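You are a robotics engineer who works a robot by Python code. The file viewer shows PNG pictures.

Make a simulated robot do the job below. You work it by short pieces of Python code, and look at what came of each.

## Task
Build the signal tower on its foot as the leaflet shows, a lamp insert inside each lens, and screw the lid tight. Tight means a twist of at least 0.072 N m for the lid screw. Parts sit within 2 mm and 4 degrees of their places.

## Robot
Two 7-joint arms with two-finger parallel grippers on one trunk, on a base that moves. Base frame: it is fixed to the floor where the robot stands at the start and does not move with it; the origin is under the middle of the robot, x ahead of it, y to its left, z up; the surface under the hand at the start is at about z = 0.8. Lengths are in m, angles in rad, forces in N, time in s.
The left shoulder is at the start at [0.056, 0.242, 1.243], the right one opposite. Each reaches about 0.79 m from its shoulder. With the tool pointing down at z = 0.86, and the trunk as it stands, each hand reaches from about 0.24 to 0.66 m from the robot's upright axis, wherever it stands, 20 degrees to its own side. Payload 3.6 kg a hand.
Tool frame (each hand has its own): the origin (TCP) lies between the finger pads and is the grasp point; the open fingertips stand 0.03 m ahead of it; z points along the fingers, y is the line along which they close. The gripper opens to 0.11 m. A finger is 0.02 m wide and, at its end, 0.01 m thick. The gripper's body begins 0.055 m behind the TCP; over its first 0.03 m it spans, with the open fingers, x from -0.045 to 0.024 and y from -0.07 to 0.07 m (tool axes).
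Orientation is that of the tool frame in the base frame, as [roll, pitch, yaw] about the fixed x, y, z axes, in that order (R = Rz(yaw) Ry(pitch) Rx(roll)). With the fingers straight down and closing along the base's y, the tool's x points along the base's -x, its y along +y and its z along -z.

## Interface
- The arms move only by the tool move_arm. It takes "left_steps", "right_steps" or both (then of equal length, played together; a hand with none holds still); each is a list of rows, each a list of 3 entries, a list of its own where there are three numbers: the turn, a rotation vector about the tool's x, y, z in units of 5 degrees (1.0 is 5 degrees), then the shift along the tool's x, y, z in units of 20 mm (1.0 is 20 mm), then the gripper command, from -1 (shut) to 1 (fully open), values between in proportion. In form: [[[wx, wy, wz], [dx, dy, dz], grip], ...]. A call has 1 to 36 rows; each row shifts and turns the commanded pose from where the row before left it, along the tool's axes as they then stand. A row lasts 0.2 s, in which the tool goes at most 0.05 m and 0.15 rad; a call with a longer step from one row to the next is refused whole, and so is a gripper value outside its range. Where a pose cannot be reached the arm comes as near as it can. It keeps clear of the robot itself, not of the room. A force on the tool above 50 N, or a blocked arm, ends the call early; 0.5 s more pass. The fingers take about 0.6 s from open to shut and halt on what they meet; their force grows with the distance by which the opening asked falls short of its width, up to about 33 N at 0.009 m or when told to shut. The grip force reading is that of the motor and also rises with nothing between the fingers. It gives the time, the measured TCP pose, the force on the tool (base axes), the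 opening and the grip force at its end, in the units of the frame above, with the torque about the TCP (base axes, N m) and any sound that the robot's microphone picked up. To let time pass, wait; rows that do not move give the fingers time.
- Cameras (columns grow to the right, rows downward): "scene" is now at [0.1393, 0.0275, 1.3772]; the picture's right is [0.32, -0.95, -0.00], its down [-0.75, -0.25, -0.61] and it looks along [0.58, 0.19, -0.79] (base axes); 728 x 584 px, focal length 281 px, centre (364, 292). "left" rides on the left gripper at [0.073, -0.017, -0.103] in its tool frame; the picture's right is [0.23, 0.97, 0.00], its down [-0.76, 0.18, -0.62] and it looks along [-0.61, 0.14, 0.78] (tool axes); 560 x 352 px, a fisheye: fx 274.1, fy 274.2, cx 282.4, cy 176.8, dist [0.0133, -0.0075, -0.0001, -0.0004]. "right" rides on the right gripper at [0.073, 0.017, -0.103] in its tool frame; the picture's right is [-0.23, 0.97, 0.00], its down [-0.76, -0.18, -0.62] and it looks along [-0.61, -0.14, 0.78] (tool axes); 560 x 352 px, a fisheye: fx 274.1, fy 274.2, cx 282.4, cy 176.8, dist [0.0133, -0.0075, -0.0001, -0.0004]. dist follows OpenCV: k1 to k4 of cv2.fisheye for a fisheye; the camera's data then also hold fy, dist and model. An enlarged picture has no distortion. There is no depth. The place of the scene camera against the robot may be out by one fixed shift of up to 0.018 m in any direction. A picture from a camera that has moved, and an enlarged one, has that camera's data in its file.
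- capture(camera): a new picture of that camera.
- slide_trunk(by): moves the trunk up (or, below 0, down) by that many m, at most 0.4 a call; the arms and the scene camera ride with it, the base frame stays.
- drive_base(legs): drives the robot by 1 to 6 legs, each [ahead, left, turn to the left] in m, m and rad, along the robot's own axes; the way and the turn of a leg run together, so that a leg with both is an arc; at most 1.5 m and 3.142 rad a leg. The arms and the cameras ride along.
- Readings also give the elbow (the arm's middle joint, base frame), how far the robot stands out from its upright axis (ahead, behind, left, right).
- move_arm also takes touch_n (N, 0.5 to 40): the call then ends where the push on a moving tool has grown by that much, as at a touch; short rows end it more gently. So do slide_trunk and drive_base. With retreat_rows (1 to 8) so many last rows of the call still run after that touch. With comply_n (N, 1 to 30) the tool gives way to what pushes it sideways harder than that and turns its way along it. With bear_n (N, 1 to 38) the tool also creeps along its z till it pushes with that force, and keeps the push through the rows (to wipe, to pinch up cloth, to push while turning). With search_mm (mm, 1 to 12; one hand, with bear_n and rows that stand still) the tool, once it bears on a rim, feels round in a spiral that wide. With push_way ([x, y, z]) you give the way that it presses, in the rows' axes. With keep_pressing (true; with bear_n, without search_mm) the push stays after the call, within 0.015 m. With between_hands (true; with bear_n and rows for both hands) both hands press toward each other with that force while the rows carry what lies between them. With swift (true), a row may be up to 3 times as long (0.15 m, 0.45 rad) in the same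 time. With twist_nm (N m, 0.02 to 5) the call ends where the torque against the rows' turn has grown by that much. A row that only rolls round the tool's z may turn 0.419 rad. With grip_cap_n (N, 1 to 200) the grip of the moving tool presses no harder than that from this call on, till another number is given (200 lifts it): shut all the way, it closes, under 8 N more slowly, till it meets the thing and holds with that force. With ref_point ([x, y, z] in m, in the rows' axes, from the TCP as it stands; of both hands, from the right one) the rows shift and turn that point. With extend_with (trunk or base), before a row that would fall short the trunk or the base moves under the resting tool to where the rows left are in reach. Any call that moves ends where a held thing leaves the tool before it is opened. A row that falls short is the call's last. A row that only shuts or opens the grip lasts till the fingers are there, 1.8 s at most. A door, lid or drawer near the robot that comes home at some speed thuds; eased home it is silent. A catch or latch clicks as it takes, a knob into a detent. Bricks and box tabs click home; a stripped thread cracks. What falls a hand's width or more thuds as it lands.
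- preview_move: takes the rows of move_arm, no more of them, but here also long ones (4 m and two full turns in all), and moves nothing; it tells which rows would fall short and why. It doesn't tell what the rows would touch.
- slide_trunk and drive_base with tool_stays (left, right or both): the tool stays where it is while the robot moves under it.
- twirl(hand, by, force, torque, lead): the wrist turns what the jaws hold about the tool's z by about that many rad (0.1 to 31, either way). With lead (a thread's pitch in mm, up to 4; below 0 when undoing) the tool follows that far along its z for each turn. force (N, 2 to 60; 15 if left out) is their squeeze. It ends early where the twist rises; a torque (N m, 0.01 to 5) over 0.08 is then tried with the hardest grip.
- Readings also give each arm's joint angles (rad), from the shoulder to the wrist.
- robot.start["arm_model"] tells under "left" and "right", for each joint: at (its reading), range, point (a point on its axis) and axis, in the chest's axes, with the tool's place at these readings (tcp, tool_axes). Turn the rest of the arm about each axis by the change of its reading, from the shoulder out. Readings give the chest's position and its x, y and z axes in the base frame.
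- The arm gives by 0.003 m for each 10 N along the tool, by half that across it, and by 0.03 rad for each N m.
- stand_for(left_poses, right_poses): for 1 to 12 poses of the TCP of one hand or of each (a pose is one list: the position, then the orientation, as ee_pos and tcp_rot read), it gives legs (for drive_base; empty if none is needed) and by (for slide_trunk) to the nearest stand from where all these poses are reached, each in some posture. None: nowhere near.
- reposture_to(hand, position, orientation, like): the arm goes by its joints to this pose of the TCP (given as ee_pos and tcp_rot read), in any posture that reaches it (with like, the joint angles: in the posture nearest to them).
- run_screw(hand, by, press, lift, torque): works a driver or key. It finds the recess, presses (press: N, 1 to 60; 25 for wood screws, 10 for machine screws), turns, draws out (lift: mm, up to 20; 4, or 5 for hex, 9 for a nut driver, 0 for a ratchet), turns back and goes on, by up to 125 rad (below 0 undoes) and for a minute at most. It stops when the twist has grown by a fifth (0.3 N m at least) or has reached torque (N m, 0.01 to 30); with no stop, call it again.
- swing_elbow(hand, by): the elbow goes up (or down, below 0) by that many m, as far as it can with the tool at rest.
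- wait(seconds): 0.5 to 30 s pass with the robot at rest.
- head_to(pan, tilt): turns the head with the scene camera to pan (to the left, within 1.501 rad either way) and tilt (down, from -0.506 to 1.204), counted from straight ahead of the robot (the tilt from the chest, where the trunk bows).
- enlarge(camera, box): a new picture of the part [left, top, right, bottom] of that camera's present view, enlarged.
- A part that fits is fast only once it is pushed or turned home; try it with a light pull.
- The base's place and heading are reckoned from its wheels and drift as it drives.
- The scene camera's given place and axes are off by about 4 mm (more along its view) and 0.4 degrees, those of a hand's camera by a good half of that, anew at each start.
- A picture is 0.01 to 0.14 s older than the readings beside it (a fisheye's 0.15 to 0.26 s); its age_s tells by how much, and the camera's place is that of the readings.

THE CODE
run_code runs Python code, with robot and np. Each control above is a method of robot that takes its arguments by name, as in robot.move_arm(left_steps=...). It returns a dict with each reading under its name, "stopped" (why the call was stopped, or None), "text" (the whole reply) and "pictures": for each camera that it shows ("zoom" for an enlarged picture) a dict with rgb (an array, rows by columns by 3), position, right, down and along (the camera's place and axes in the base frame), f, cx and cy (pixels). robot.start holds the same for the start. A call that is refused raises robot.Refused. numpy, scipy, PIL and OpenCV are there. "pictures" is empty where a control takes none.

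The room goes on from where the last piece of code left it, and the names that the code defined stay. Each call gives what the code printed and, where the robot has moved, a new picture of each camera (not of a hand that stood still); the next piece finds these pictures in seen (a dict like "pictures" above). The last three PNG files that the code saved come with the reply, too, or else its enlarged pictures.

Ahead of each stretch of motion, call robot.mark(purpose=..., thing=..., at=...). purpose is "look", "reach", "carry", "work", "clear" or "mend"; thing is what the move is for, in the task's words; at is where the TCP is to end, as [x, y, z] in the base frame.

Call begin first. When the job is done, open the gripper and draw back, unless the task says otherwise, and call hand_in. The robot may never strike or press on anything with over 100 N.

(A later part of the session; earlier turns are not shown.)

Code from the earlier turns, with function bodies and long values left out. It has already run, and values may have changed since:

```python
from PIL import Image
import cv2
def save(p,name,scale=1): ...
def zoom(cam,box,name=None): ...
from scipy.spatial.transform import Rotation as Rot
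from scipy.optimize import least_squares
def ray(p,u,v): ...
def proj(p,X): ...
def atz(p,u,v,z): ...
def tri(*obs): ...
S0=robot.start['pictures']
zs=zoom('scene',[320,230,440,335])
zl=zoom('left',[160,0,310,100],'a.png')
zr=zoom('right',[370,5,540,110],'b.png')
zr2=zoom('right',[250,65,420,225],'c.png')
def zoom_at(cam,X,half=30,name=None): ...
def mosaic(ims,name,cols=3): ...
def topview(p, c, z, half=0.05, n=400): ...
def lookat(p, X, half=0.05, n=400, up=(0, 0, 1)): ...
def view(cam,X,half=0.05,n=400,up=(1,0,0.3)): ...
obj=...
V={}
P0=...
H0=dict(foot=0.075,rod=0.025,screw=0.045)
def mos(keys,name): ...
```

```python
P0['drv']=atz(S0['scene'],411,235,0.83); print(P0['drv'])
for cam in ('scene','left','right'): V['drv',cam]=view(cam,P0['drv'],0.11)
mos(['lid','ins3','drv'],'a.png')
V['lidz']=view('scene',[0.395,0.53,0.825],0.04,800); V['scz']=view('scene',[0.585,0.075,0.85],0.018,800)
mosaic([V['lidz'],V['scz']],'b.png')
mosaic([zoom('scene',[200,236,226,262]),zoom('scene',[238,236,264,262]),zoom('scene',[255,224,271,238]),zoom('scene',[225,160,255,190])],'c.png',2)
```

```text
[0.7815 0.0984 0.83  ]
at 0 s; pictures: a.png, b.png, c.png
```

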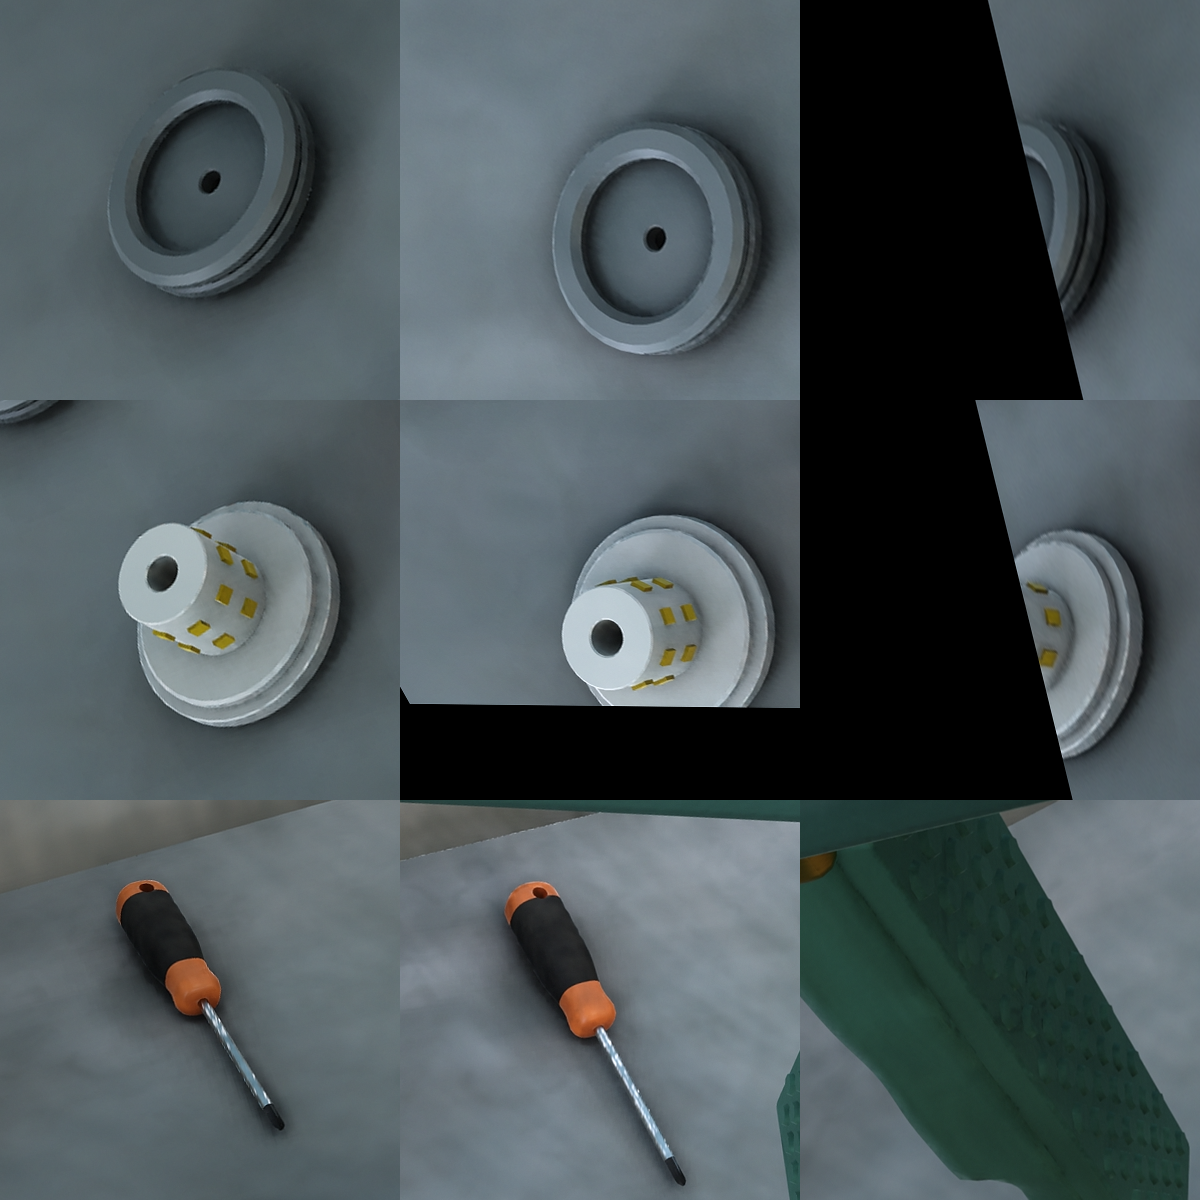

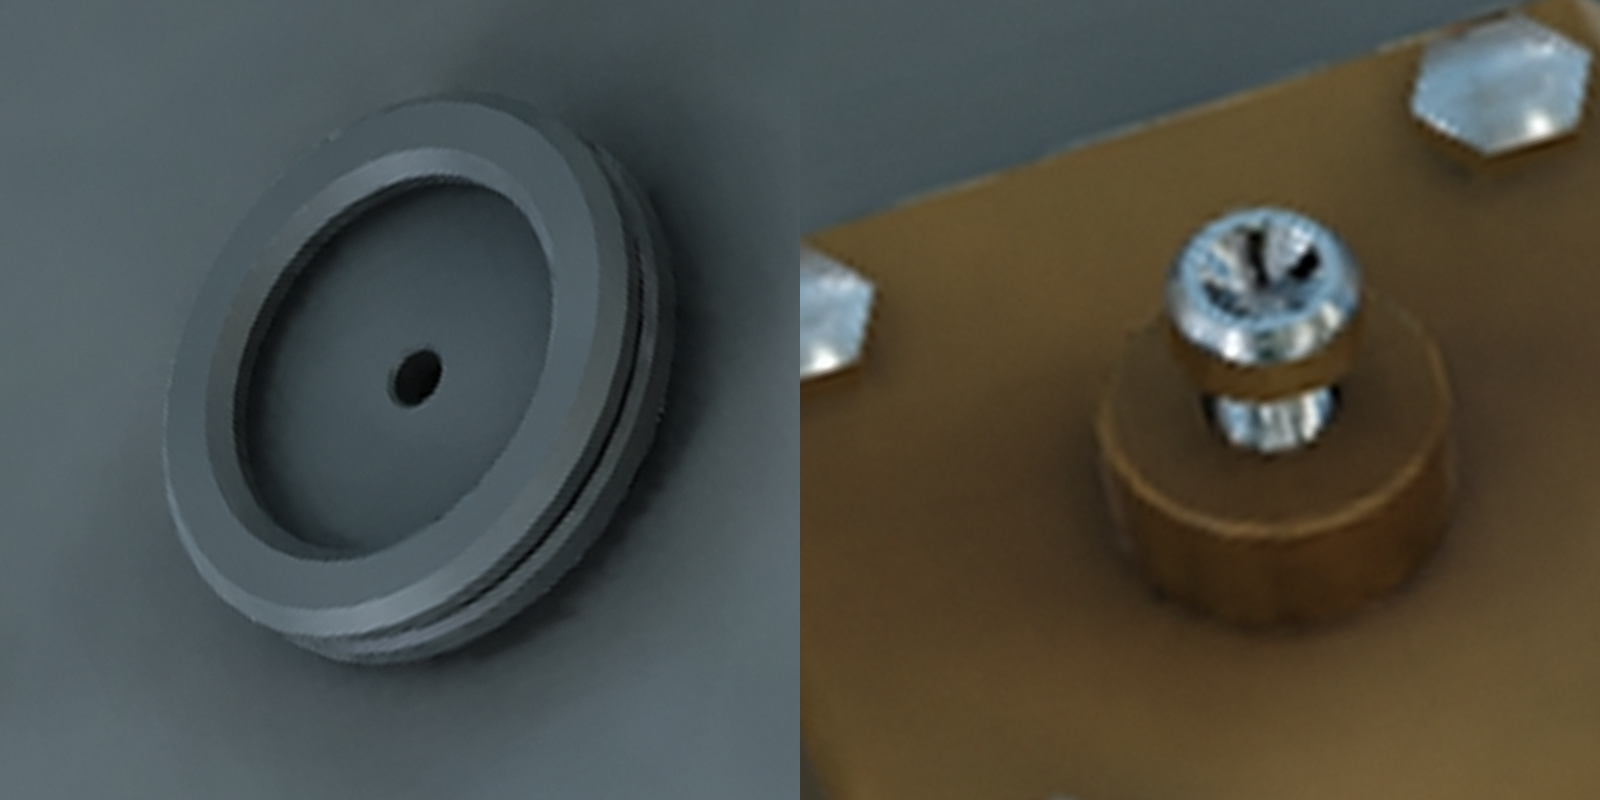

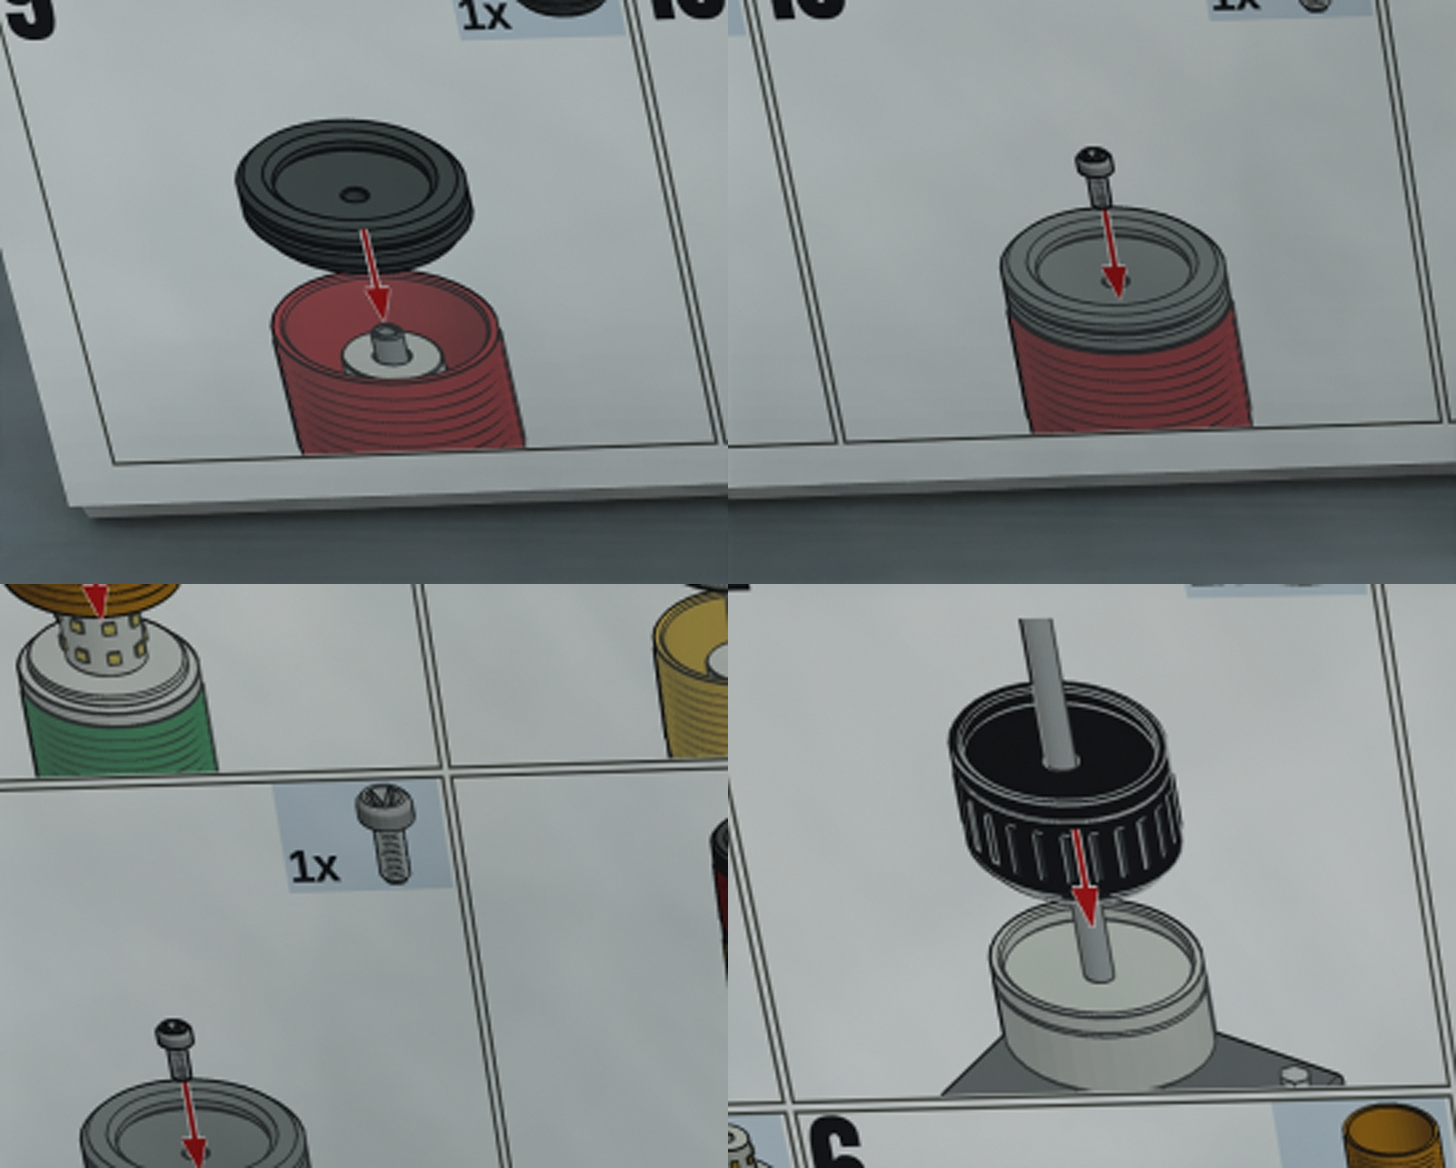

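```python
OB=[] # (point, cam, pic, u, v)
def add(pt,key,s=None,l=None,r=None):
    for cam,uv in (('scene',s),('left',l),('right',r)):
        if uv is not None: OB.append((pt,cam,V[key,cam],uv[0],uv[1]))
add('fA','foot',(105,181),(87,161)); add('fB','foot',None,(245,99),(297,105)); add('fC','foot',(329,252),(311,254),(332,267)); add('fD','foot',(156,320),(151,320),(178,326))
add('rod','rod',(201,102),(201,191),(184,184))
add('sa','screw',(107,126),(98,159),(112,163));add('sb','screw',(255,79),(238,106),(250,100));add('sc','screw',(314,190),(302,242),(288,231));add('sd','screw',(162,240),(162,299),(146,294))
add('screw','screw',(206,116),(209,180),(172,172))
add('ins1','ins1',(218,130),(218,185),(180,179));add('black','black',(219,156),(201,195),(188,190));add('ins2','ins2',(211,163),(207,229),(163,214))
add('lid','lid',(209,182),(254,238));add('ins3','ins3',(162,173),(206,238))
add('green','green',(218,154),None,(169,206));add('amber','amber',(227,157),(210,214),(179,194));add('red','red',(175,161),(212,227),(159,219))
add('dtip','drv',(281,328),(283,384));add('dneck','drv',(205,203),(200,231));add('dhole','drv',(146,87),(140,92))
# camera correction = shift and rotation in the true camera's own axes; each view carries the physical camera axes in 'B'
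def axesof(p): return np.c_[p['right'],p['down'],p['along']]
for (k,cam),p in [(kk,v) for kk,v in V.items() if isinstance(kk,tuple)]:
    p['B']=axesof(S0[cam]); p['cam']=cam
CAL={c:np.zeros(6) for c in('scene','left','right')}
def corr(p,c=None):
    c=CAL[p['cam']] if c is None else c
    B=p['B']; Rm=Rot.from_rotvec(B@c[3:]).as_matrix()
    q=dict(p); q['position']=np.array(p['position'])+B@c[:3]
    for k in('right','down','along'): q[k]=Rm@np.array(p[k])
    return q
def bundle(extra=None,sig=0.0004):
    names=sorted({o[0] for o in OB}); cams=['scene','left','right']
    X0=np.array([tri(*[(o[2],o[3],o[4]) for o in OB if o[0]==n])[0] for n in names])
    def res(x):
        C={c:x[6*i:6*i+6] for i,c in enumerate(cams)}; X=dict(zip(names,x[18:].reshape(-1,3))); R=[]
        for n,c,p,u,v in OB:
            q=corr(p,C[c]); e=(proj(q,X[n])[0]-[u,v])/p['f']*np.linalg.norm(X[n]-q['position']); R+=list(e/sig)
        R+=list(C['scene']/([0.009]*3+[0.005]*3))
        for c in('left','right'): R+=list(C[c]/([0.0015,0.0015,0.0025]+[0.003]*3))
        for g in (['fA','fB','fC','fD'],['sa','sb','sc','sd'],['ins1','ins2','ins3'],['green','amber','red']):
            z=np.array([X[n][2] for n in g]); R+=list((z-z.mean())/0.0003)
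        if extra: R+=list(extra(X,C))
        return np.array(R)
    s=least_squares(res,np.r_[np.zeros(18),X0.ravel()],x_scale=0.001)
    cov=np.linalg.inv(s.jac.T@s.jac); sd=np.sqrt(np.diag(cov))
    for i,c in enumerate(cams): CAL[c]=s.x[6*i:6*i+6]; print(c,CAL[c],sd[6*i:6*i+6])
    X=dict(zip(names,s.x[18:].reshape(-1,3)))
    for i,n in enumerate(names): print(n,X[n],sd[18+3*i:21+3*i])
    print('rms',np.sqrt(np.mean(s.fun[:2*len(OB)]**2))*sig, 'max',np.abs(s.fun[:2*len(OB)]).max()*sig)
    return X
PT=bundle()
```

```text
scene [-0.0038  0.0063  0.0095 -0.0048  0.003  -0.0082] [0.0017 0.002  0.0021 0.0024 0.0022 0.0018]
left [-0.0003  0.0014 -0.0032 -0.0011 -0.0003  0.0006] [0.0014 0.0012 0.0018 0.0023 0.0019 0.002 ]
right [ 0.     -0.0012  0.0024 -0.0013 -0.0019 -0.0011] [0.0015 0.0012 0.0018 0.0019 0.0023 0.0019]
amber [ 0.7872 -0.2293  0.8495] [0.004  0.0024 0.0044]
black [ 0.5646 -0.1538  0.8369] [0.0024 0.0018 0.0044]
dhole [0.8481 0.1313 0.8446] [0.0048 0.0019 0.0048]
dneck [0.7666 0.0968 0.8248] [0.0039 0.0017 0.0047]
dtip [0.6779 0.0565 0.8173] [0.0032 0.0015 0.0047]
fA [0.5189 0.2006 0.8178] [0.0022 0.002  0.0045]
fB [0.5448 0.1364 0.8178] [0.0022 0.0017 0.0045]
fC [0.4807 0.1106 0.8178] [0.0019 0.0016 0.0044]
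fD [0.4546 0.1747 0.8178] [0.0019 0.0019 0.0045]
green [ 0.8762 -0.0964  0.8495] [0.0047 0.0018 0.0044]
ins1 [ 0.5146 -0.0054  0.8499] [0.002  0.0013 0.0042]
ins2 [ 0.6751 -0.0934  0.85  ] [0.003  0.0016 0.0042]
ins3 [0.3055 0.4298 0.85  ] [0.0019 0.0036 0.0042]
lid [0.3881 0.5188 0.82  ] [0.002  0.0044 0.0046]
red [0.3984 0.3465 0.8495] [0.0018 0.003  0.0044]
rod [0.4993 0.1555 1.0199] [0.0018 0.0016 0.003 ]
sa [0.596  0.0967 0.8282] [0.0025 0.0016 0.0044]
sb [0.6094 0.0636 0.8281] [0.0026 0.0015 0.0044]
sc [0.5765 0.0504 0.8281] [0.0024 0.0014 0.0044]
screw [0.5862 0.0736 0.8423] [0.0024 0.0015 0.0043]
sd [0.563  0.0833 0.8282] [0.0023 0.0015 0.0044]
rms 0.00011324157379097035 max 0.00028864263837239496
at 0 s; pictures: none, as the robot has not moved
```

```python
def overlay(p,circs,scale=1.5,raw=False):
    q=p if raw else corr(p)
    im=cv2.resize(np.asarray(p['rgb']).astype(np.uint8),None,fx=scale,fy=scale,interpolation=cv2.INTER_CUBIC)
    t=np.linspace(0,2*np.pi,48,endpoint=False); cols=[(255,0,255),(0,255,255),(255,255,0),(0,255,0),(255,80,0),(80,80,255)]
    for i,(x,y,z,r) in enumerate(circs):
        uv=(proj(q,np.c_[x+r*np.cos(t),y+r*np.sin(t),np.full(len(t),z)])+0.5)*scale-0.5
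        for u,v in uv: cv2.circle(im,(int(round(u)),int(round(v))),1,cols[i%6],-1)
    return im
def onaxis(p,u,v,xy,r=None,z=None,near=True):
    # pixel -> height on a cylinder of radius r about xy, or radius at height z
    o,d=ray(corr(p),u,v)
    if z is not None: X=o+d*(z-o[2])/d[2]; return np.linalg.norm(X[:2]-xy[:2])
    a=d[:2]@d[:2]; b=2*d[:2]@(o[:2]-xy[:2]); c=np.sum((o[:2]-xy[:2])**2)-r*r
    t=(-b+(-1 if near else 1)*np.sqrt(max(b*b-4*a*c,0)))/(2*a); return (o+t*d)[2]
zT=0.8095
def C(n,L): return [(PT[n][0],PT[n][1],z,r) for z,r in L]
ims=[overlay(V['green','scene'],C('green',[(0.8495,0.03),(0.8495,0.027),(zT,0.03)])),
overlay(V['amber','right'],C('amber',[(0.8495,0.03),(0.8495,0.027),(zT,0.03)])),
overlay(V['black','scene'],C('black',[(0.8415,0.029),(0.8369,0.0045),(zT+.004,0.029)])),
overlay(V['ins2','scene'],C('ins2',[(0.85,0.013),(0.85,0.0045),(0.8165,0.029),(0.8205,0.026),(0.8205,0.013)])),
overlay(V['lid','scene'],C('lid',[(0.82,0.0027),(0.825,0.0215),(0.825,0.027),(zT+0.004,0.029)])),
overlay(V['foot','scene'],C('rod',[(0.86,0.029),(0.856,0.004),(0.838,0.029)]))]
mosaic(ims,'a.png')
```

```text
at 0 s; pictures: a.png
```

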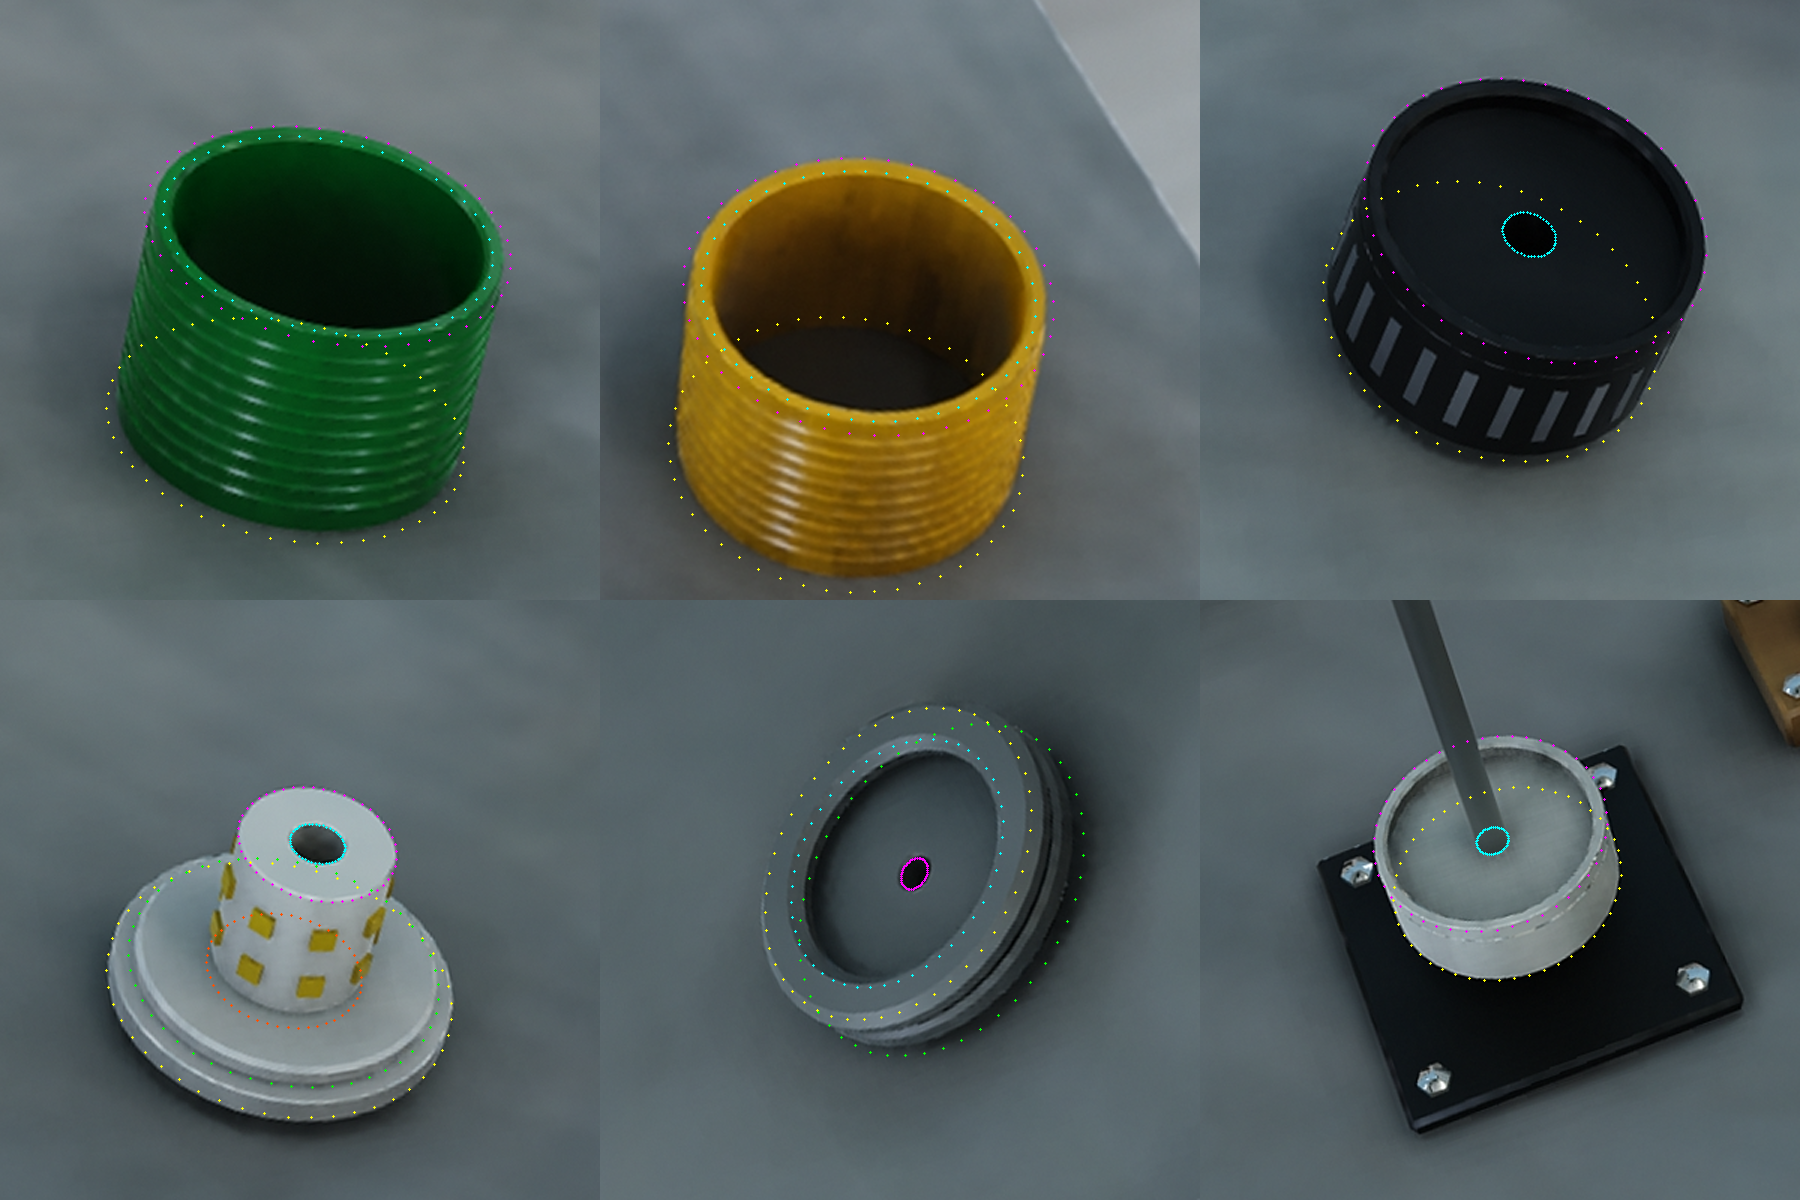

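```python
_view=view
def view(cam,X,half=0.05,n=400,up=(1,0,0.3)):
    p=_view(cam,X,half,n,up); p['cam']=cam
    p['B']=axesof(robot.capture(camera=cam)['pictures'][cam]); return p
def full(cam):
    p=dict(robot.capture(camera=cam)['pictures'][cam]); p['cam']=cam; p['B']=axesof(p); return p
Sc=corr(full('scene'))
for uv in [(95,383),(617,357),(520,202),(195,264),(351,259)]: print(uv,atz(Sc,*uv,0.81))
Lc=corr(full('left'))
print('leaflet top left',tri((Sc,162,135),(Lc,511,218)))
print('leaflet bottom right',tri((Sc,351,257),(Lc,293,108)))
L=np.array(robot.start['left_ee_pos']);Rr=np.array(robot.start['right_ee_pos'])
F=[view('scene',L+[0,0.06,-0.005],0.04,500,(0,0,1)),view('scene',L+[0,-0.06,-0.005],0.04,500,(0,0,1)),view('scene',Rr+[0,0.06,-0.005],0.04,500,(0,0,1)),
view('left',L+[0,0.06,-0.005],0.04,500,(0,0,1)),view('left',L+[0,-0.06,-0.005],0.04,500,(0,0,1)),view('right',Rr+[0,0.06,-0.005],0.04,500,(0,0,1))]
mosaic(F,'a.png')
print(robot.capture(camera='scene').keys())
```

```text
(95, 383) [0.152  0.5951 0.81  ]
(617, 357) [ 0.5532 -0.4011  0.81  ]
(520, 202) [ 1.0665 -0.2035  0.81  ]
(195, 264) [0.4825 0.6226 0.81  ]
(351, 259) [0.6373 0.2345 0.81  ]
leaflet top left (array([0.6115, 0.6597, 1.0799]), [0.97, 0.97])
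leaflet bottom right (array([0.634 , 0.2347, 0.8206]), [1.63, 1.63])
dict_keys(['stopped', 'text', 'taken', 'pictures'])
at 0 s; pictures: a.png
```

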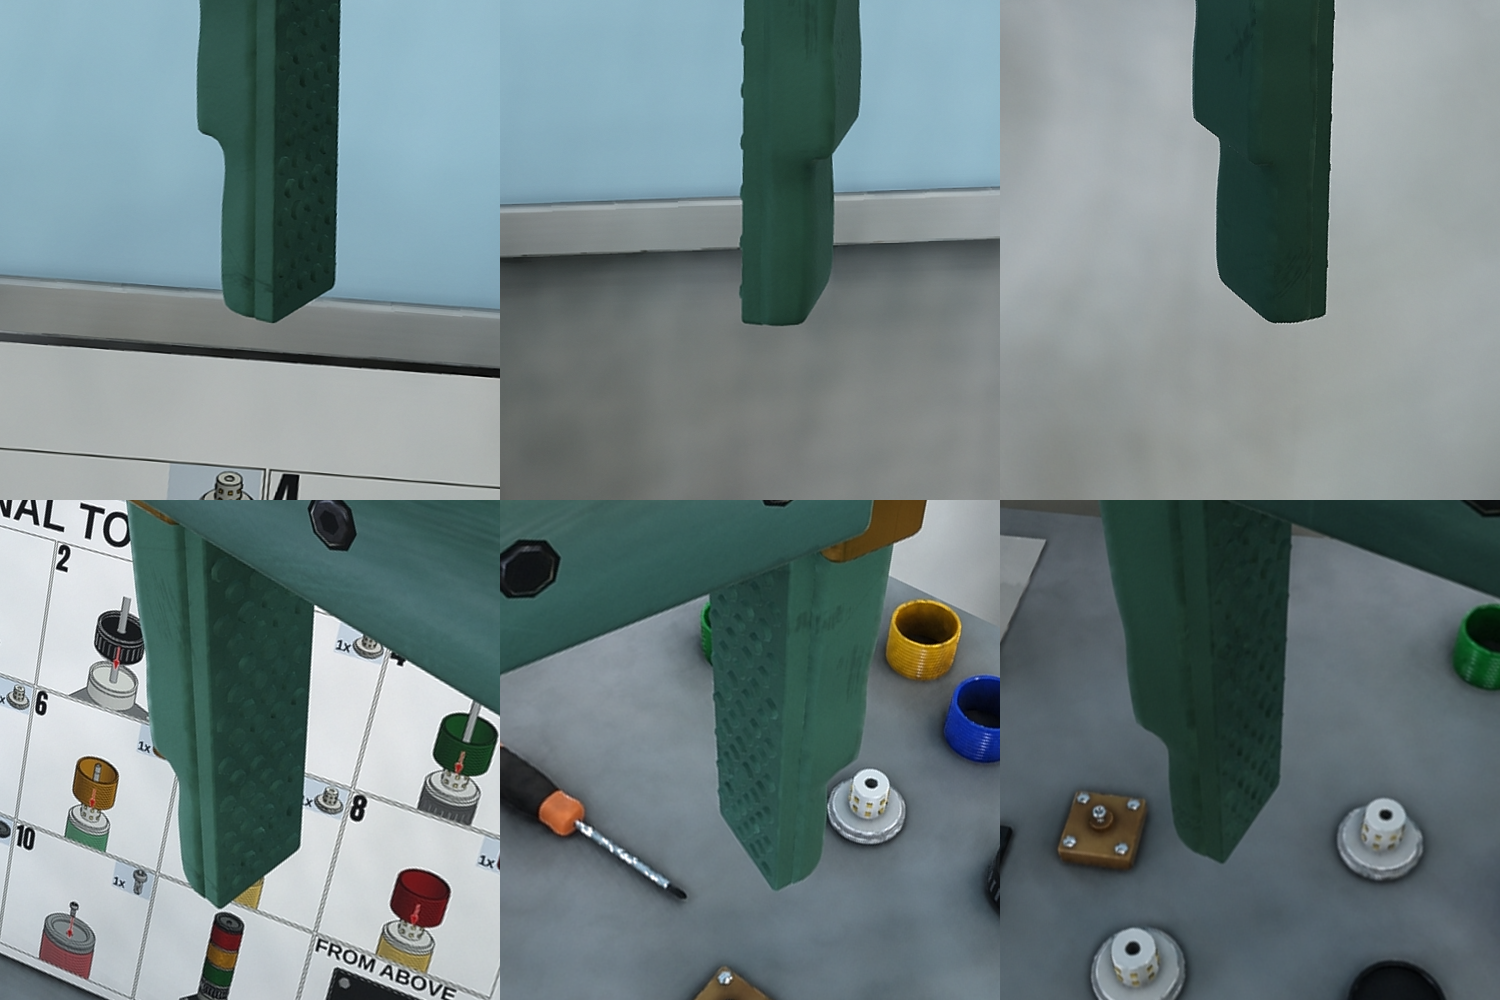

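```python
F+= [view('right',Rr+[0,-0.06,-0.005],0.04,500,(0,0,1))]
def Rof(rpy): return Rot.from_euler('xyz',rpy).as_matrix()
RL0=Rof(robot.start['left_tcp_rot']);RR0=Rof(robot.start['right_tcp_rot'])
for a,b in [((0,273,322),(3,221,409)),((0,335,287),(3,299,346)),((1,243,323),(4,278,390))]:
    X,e=tri((corr(F[a[0]]),*a[1:]),(corr(F[b[0]]),*b[1:])); print(RL0.T@(X-L),e)
X,e=tri((corr(F[2]),325,315),(corr(F[5]),223,363)); print(RR0.T@(X-Rr),e)
G=[view('left',L+RL0@[0,s*0.055,0.028],0.015,500,(0,0,1)) for s in(1,-1)]+[view('right',Rr+RR0@[0,s*0.055,0.028],0.015,500,(0,0,1)) for s in(1,-1)]+[view('scene',L+RL0@[0,s*0.055,0.022],0.02,500,(0,0,1)) for s in(1,-1)]
mosaic(G,'a.png')
```

```text
[0.0139 0.0523 0.0247] [0.04, 0.04]
[-0.0056  0.0528  0.0252] [0.25, 0.25]
[ 0.0142 -0.0583  0.0249] [0.12, 0.12]
[0.0121 0.0571 0.0233] [0.42, 0.42]
at 0 s; pictures: a.png
```

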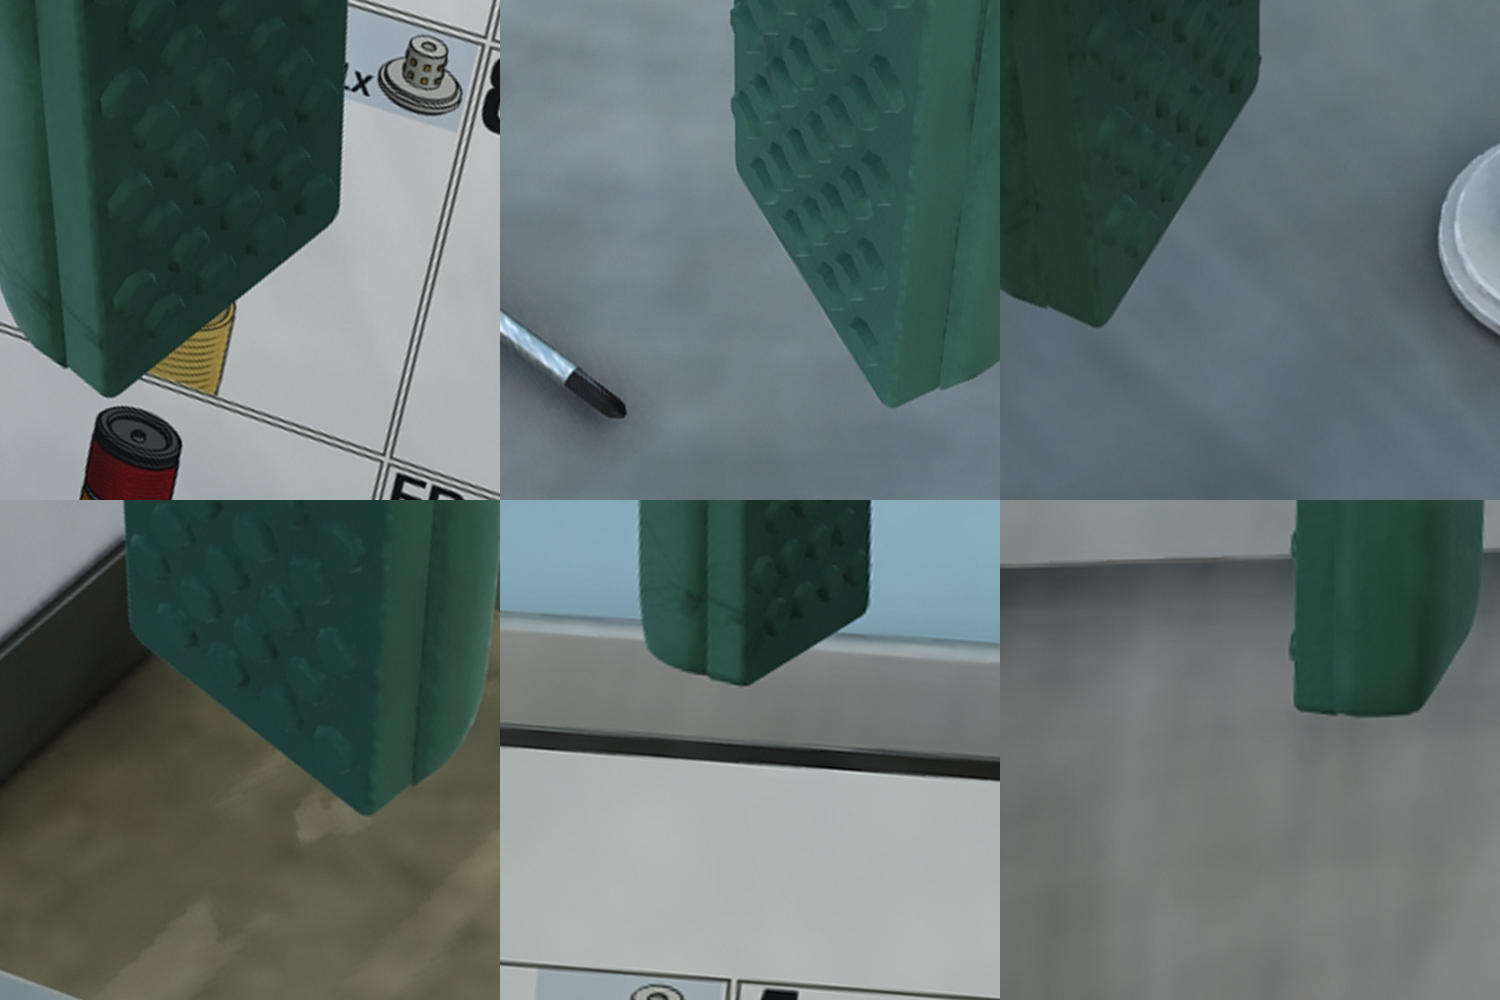

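```python
KN=[] # known tool points: (pic,u,v,toolpos,toolR,sx,sy,halfopen)
def kn(p,u,v,T,Rm,sx,sy,ho=0.055): KN.append((p,u,v,T,Rm,sx,sy,ho))
kn(G[0],108,400,L,RL0,1,1);kn(G[0],339,217,L,RL0,-1,1);kn(G[1],389,410,L,RL0,1,-1);kn(G[1],236,168,L,RL0,-1,-1)
kn(G[2],101,329,Rr,RR0,1,1);kn(G[2],258,84,Rr,RR0,-1,1);kn(G[3],368,318,Rr,RR0,1,-1);kn(G[3],129,131,Rr,RR0,-1,-1)
kn(G[4],245,187,L,RL0,1,1);kn(G[4],369,112,L,RL0,-1,1);kn(G[5],294,211,L,RL0,1,-1);kn(F[2],325.5,315.5,Rr,RR0,1,1)
FG=np.array([0.01,0.0003,0.03,0.0])
def bundle(extra=None,sig=0.0003,show=None):
    global FG
    names=sorted({o[0] for o in OB}); cams=['scene','left','right']
    X0=np.array([tri(*[(corr(o[2]),o[3],o[4]) for o in OB if o[0]==n])[0] for n in names])
    def res(x):
        C={c:x[6*i:6*i+6] for i,c in enumerate(cams)}; g=x[18:22]; X=dict(zip(names,x[22:].reshape(-1,3))); R=[]
        for n,c,p,u,v in OB:
            q=corr(p,C[c]); e=(proj(q,X[n])[0]-[u,v])/p['f']*np.linalg.norm(X[n]-q['position']); R+=list(e/sig)
        for p,u,v,T,Rm,sx,sy,ho in KN:
            Y=T+Rm@[sx*g[0]+g[3],sy*(ho+g[1]),g[2]]; q=corr(p,C[p['cam']]); e=(proj(q,Y)[0]-[u,v])/p['f']*np.linalg.norm(Y-q['position']); R+=list(e/sig)
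        R+=list(C['scene']/([0.009]*3+[0.005]*3))
        R+=list((g-[0.01,0.0003,0.03,0])/[0.001,0.0005,0.003,0.0003])
        for c in('left','right'): R+=list(C[c]/([0.002,0.002,0.003]+[0.004]*3))
        for gg in (['fA','fB','fC','fD'],['sa','sb','sc','sd'],['ins1','ins2','ins3'],['green','amber','red']):
            z=np.array([X[n][2] for n in gg]); R+=list((z-z.mean())/0.0003)
        R+=list((np.mean([X[n] for n in['fA','fB','fC','fD']],0)-X['rod'])[:2]/0.0003)
        if extra: R+=list(extra(X,C))
        return np.array(R)
    s=least_squares(res,np.r_[CAL['scene'],CAL['left'],CAL['right'],FG,X0.ravel()],x_scale=0.001)
    cov=np.linalg.inv(s.jac.T@s.jac); sd=np.sqrt(np.diag(cov))
    for i,c in enumerate(cams): CAL[c]=s.x[6*i:6*i+6]; print(c,CAL[c],sd[6*i:6*i+6])
    FG=s.x[18:22]; print('finger',FG,sd[18:22])
    X=dict(zip(names,s.x[22:].reshape(-1,3)))
    for i,n in enumerate(names):
        if show is None or n in show: print(n,X[n],sd[22+3*i:25+3*i])
    m=2*(len(OB)+len(KN)); print('rms',np.sqrt(np.mean(s.fun[:m]**2))*sig, 'max',np.abs(s.fun[:m]).max()*sig, np.abs(s.fun[:m]).argmax()//2)
    return X
PT=bundle()
```

```text
scene [-0.0059  0.007   0.0103 -0.0039  0.0045 -0.005 ] [0.0006 0.0011 0.0013 0.0015 0.0012 0.001 ]
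left [ 0.0013  0.0039  0.     -0.0013 -0.0015  0.004 ] [0.0003 0.001  0.0012 0.0015 0.0011 0.0011]
right [-0.002  -0.0017  0.0053 -0.0026 -0.0011  0.0034] [0.0003 0.001  0.0012 0.0014 0.0014 0.0008]
finger [0.0097 0.0007 0.0274 0.0001] [0.0001 0.0001 0.0015 0.0003]
amber [ 0.7936 -0.2321  0.8425] [0.0014 0.0008 0.0019]
black [ 0.5688 -0.1551  0.8295] [0.0009 0.0005 0.0019]
dhole [0.8564 0.1325 0.8381] [0.0022 0.0006 0.0025]
dneck [0.7739 0.098  0.8178] [0.0017 0.0005 0.0023]
dtip [0.6842 0.0574 0.81  ] [0.0013 0.0005 0.0022]
fA [0.5238 0.2038 0.8105] [0.0008 0.0005 0.0019]
fB [0.5498 0.1387 0.8106] [0.0008 0.0004 0.0019]
fC [0.4848 0.1128 0.8105] [0.0007 0.0004 0.0019]
fD [0.4587 0.1778 0.8105] [0.0007 0.0004 0.0019]
green [ 0.8844 -0.098   0.8426] [0.0017 0.0007 0.002 ]
ins1 [ 0.5188 -0.0047  0.8427] [0.0007 0.0003 0.0018]
ins2 [ 0.6809 -0.0943  0.8429] [0.001  0.0005 0.0018]
ins3 [0.3085 0.4368 0.843 ] [0.0007 0.0009 0.0018]
lid [0.3925 0.5265 0.8129] [0.0008 0.0013 0.0021]
red [0.4023 0.352  0.8426] [0.0007 0.0008 0.0019]
rod [0.504  0.1582 1.0145] [0.0006 0.0003 0.0016]
sa [0.6015 0.0984 0.8209] [0.0009 0.0004 0.0019]
sb [0.6149 0.0649 0.8209] [0.0009 0.0004 0.0019]
sc [0.5816 0.0516 0.8209] [0.0008 0.0004 0.0019]
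screw [0.5915 0.075  0.8352] [0.0009 0.0004 0.0019]
sd [0.5681 0.0849 0.8209] [0.0008 0.0004 0.0019]
rms 0.00013466630187839555 max 0.0004818227759560376 65
at 0 s; pictures: none, as the robot has not moved
```

```python
D=np.deg2rad
ST=dict(robot.start)
def TR(psi,th=0): return Rof([np.pi,-D(th),D(psi)])
def pose(h): return np.array(ST[h+'_ee_pos']),Rof(ST[h+'_tcp_rot'])
def g_of(w): return float(np.clip(w/0.055-1,-1,1))
def rows_from(p,Rm,poses):
    rows=[]
    for q,Q,g in poses:
        rows.append([list(map(float,Rot.from_matrix(Rm.T@Q).as_rotvec()/D(5))),list(map(float,Rm.T@(q-p)/0.02)),float(g)]); p,Rm=q,Q
    return rows
GD=0.016
def tcp(G,psi,th,gd=GD): return np.array(G,float)-TR(psi,th)[:,2]*gd
def prev(h,wps,base=None,n=2):
    p,Rm=pose(h); P=[]
    for G,psi,th in wps:
        q=tcp(G,psi,th);Q=TR(psi,th)
        if base is not None:
            Bz=Rof([0,0,base[2]]); q=Bz.T@(q-[base[0],base[1],0]); Q=Bz.T@Q
        P.append((q,Q,1))
    r=robot.preview_move(**{h+'_steps':rows_from(p,Rm,P)}); return r
def at(n,z): return [PT[n][0],PT[n][1],z]
for base in [(0.10,-0.03,0.38),(0.07,-0.02,0.38)]:
    print(base)
    r=prev('right',[(at('black',1.0),120,30),(at('black',0.825),70,52),(at('black',0.9),70,52),(at('rod',1.05),85,52),(at('rod',0.872),85,52),(at('ins1',0.93),85,45),(at('ins1',0.832),85,45),(at('rod',1.06),85,45),(at('rod',0.908),85,45),([0.55,0,0.95],70,50),(at('green',0.9),20,55),(at('green',0.828),20,55),(at('rod',1.06),80,55),(at('rod',0.91),80,55)],base); print(r['text'])
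    r=prev('right',[(at('black',1.0),120,30),(at('ins2',0.832),50,35),(at('rod',1.06),85,35),(at('rod',0.95),85,35),(at('amber',0.9),20,30),(at('amber',0.83),20,30),(at('rod',1.06),85,30),(at('rod',0.95),85,30)],base); print(r['text'])
    r=prev('left',[(at('ins3',1.0),200,0),(at('ins3',0.835),200,0),(at('rod',1.06),180,0),(at('red',0.83),200,0),(at('rod',1.06),180,0),(at('lid',0.82),200,0),(at('rod',1.06),180,0),(at('screw',0.845),180,0),(at('rod',1.05),180,0)],base); print(r['text'])
print(r.keys())
```

```text
(0.1, -0.03, 0.38)
every row is in reach
every row is in reach
every row is in reach
(0.07, -0.02, 0.38)
every row is in reach
every row is in reach
left hand would fall short: row 8 (row 8: joint 2 at its end (1 is at the shoulder); short by 0.011 m and 0.0 rad; another posture of the arm reaches the last pose; with extend_with the robot looks for a place from which the rows are in reach)
dict_keys(['stopped', 'text', 'left hand would fall short', 'pictures'])
at 0 s; pictures: scene
```

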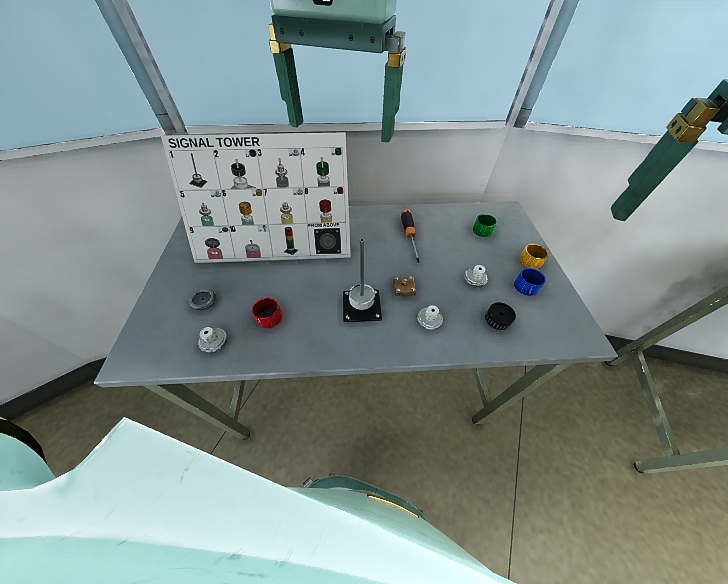

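```python
robot.mark(purpose='reach',thing='black module of the signal tower',at=[0.565,-0.166,0.835])
r=robot.drive_base(legs=[[0.096,-0.047,0.378]]); ST.update(r); print(r['text'])
```

```text
time_s: 2.2
left_ee_pos: [0.4922, 0.3146, 1.2328]
left_tcp_rot: [3.141, -0.002, -2.769]
left_wrist_force: [0.6, -0.2, -0.2]
left_wrist_torque: [-0.01, 0.01, -0.01]
left_grip_width: 0.1102
left_grip_force: 0.1
left_joint angles: [2.154, 0.606, -1.691, 1.559, 2.712, -2.15, 1.709]
left_elbow: [0.238, 0.4501, 1.3673]
right_ee_pos: [0.5809, -0.0489, 1.2202]
right_tcp_rot: [3.141, -0.001, -2.768]
right_wrist_force: [0.1, -0.8, 0.1]
right_wrist_torque: [0.04, 0.0, 0.02]
right_grip_width: 0.11
right_grip_force: 0.1
right_joint angles: [2.215, 0.73, -1.737, 1.81, -1.827, 2.061, -2.768]
right_elbow: [0.5151, -0.3295, 1.3692]
trunk travel left (down, up): [-0.358, 0.405]
robot x, y, heading: [0.1093, -0.0273, 0.372]
stands out: [0.539, 0.32, 0.465, 0.497]
chest position: [0.1411, -0.0151, 1.2447]
chest axes: [[0.9272, 0.3606, -0.101], [-0.3624, 0.932, 0.0], [0.0941, 0.0366, 0.9949]]
head pan, tilt: [0.323, 0.915]
at 2 s; pictures: scene, right, left
```

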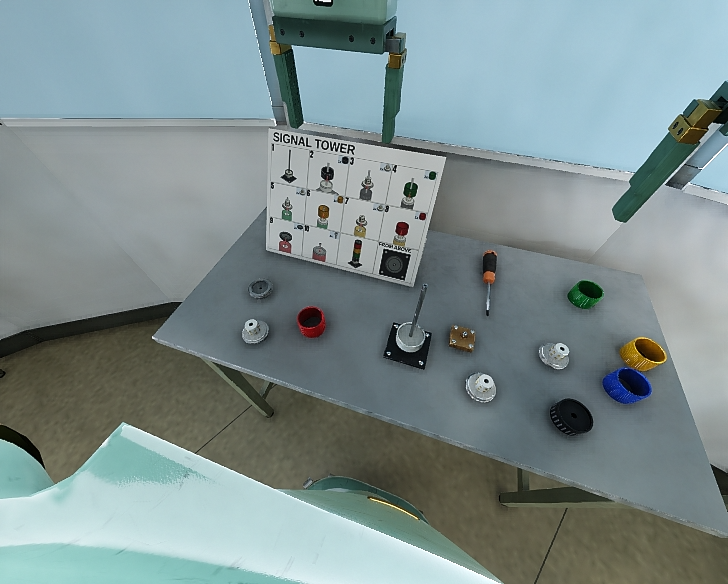

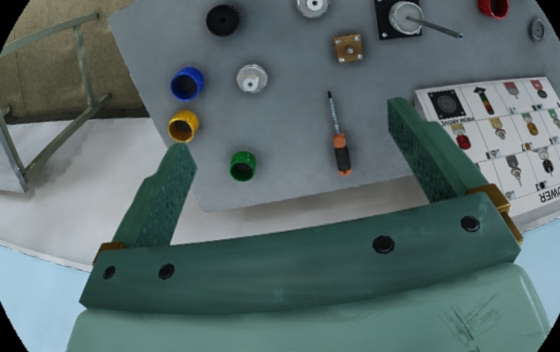

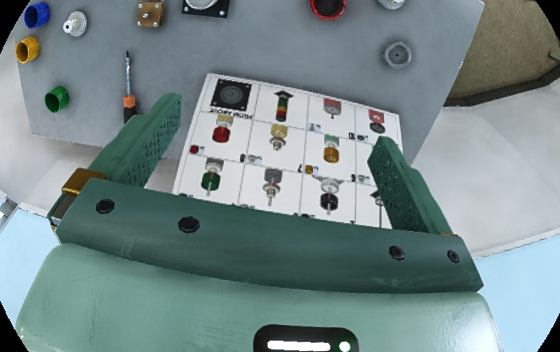

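```python
for o in OB: o[2]['old']=True
W={}
def cross(p):
    im=np.asarray(p['rgb']).copy(); n=im.shape[0]
    for k in range(0,n,50):
        im[k,:6]=255; im[:6,k]=255
    return im
def safeview(cam,X,h,n=400,up=(1,0,0.3)):
    try: return view(cam,X,h,n,up)
    except Exception as e: return dict(rgb=np.zeros((n,n,3),np.uint8))
spec=dict(rod=0.012,screw=0.04,black=0.035,ins1=0.02,ins2=0.02,lid=0.035,green=0.04,amber=0.04,red=0.04,ins3=0.02)
for k,h in spec.items():
    for cam in('scene','left','right'): W[k,cam]=safeview(cam,PT[k]-([0,0,0.01] if k=='screw' else 0*PT[k]),h)
def mos(keys,name): mosaic([W[k,c] for k in keys for c in ('scene','left','right')],name)
mos(['rod','screw','black'],'a.png');mos(['ins1','ins2','lid'],'b.png');mos(['green','amber','ins3'],'c.png')
```

```text
at 2 s; pictures: a.png, b.png, c.png
```

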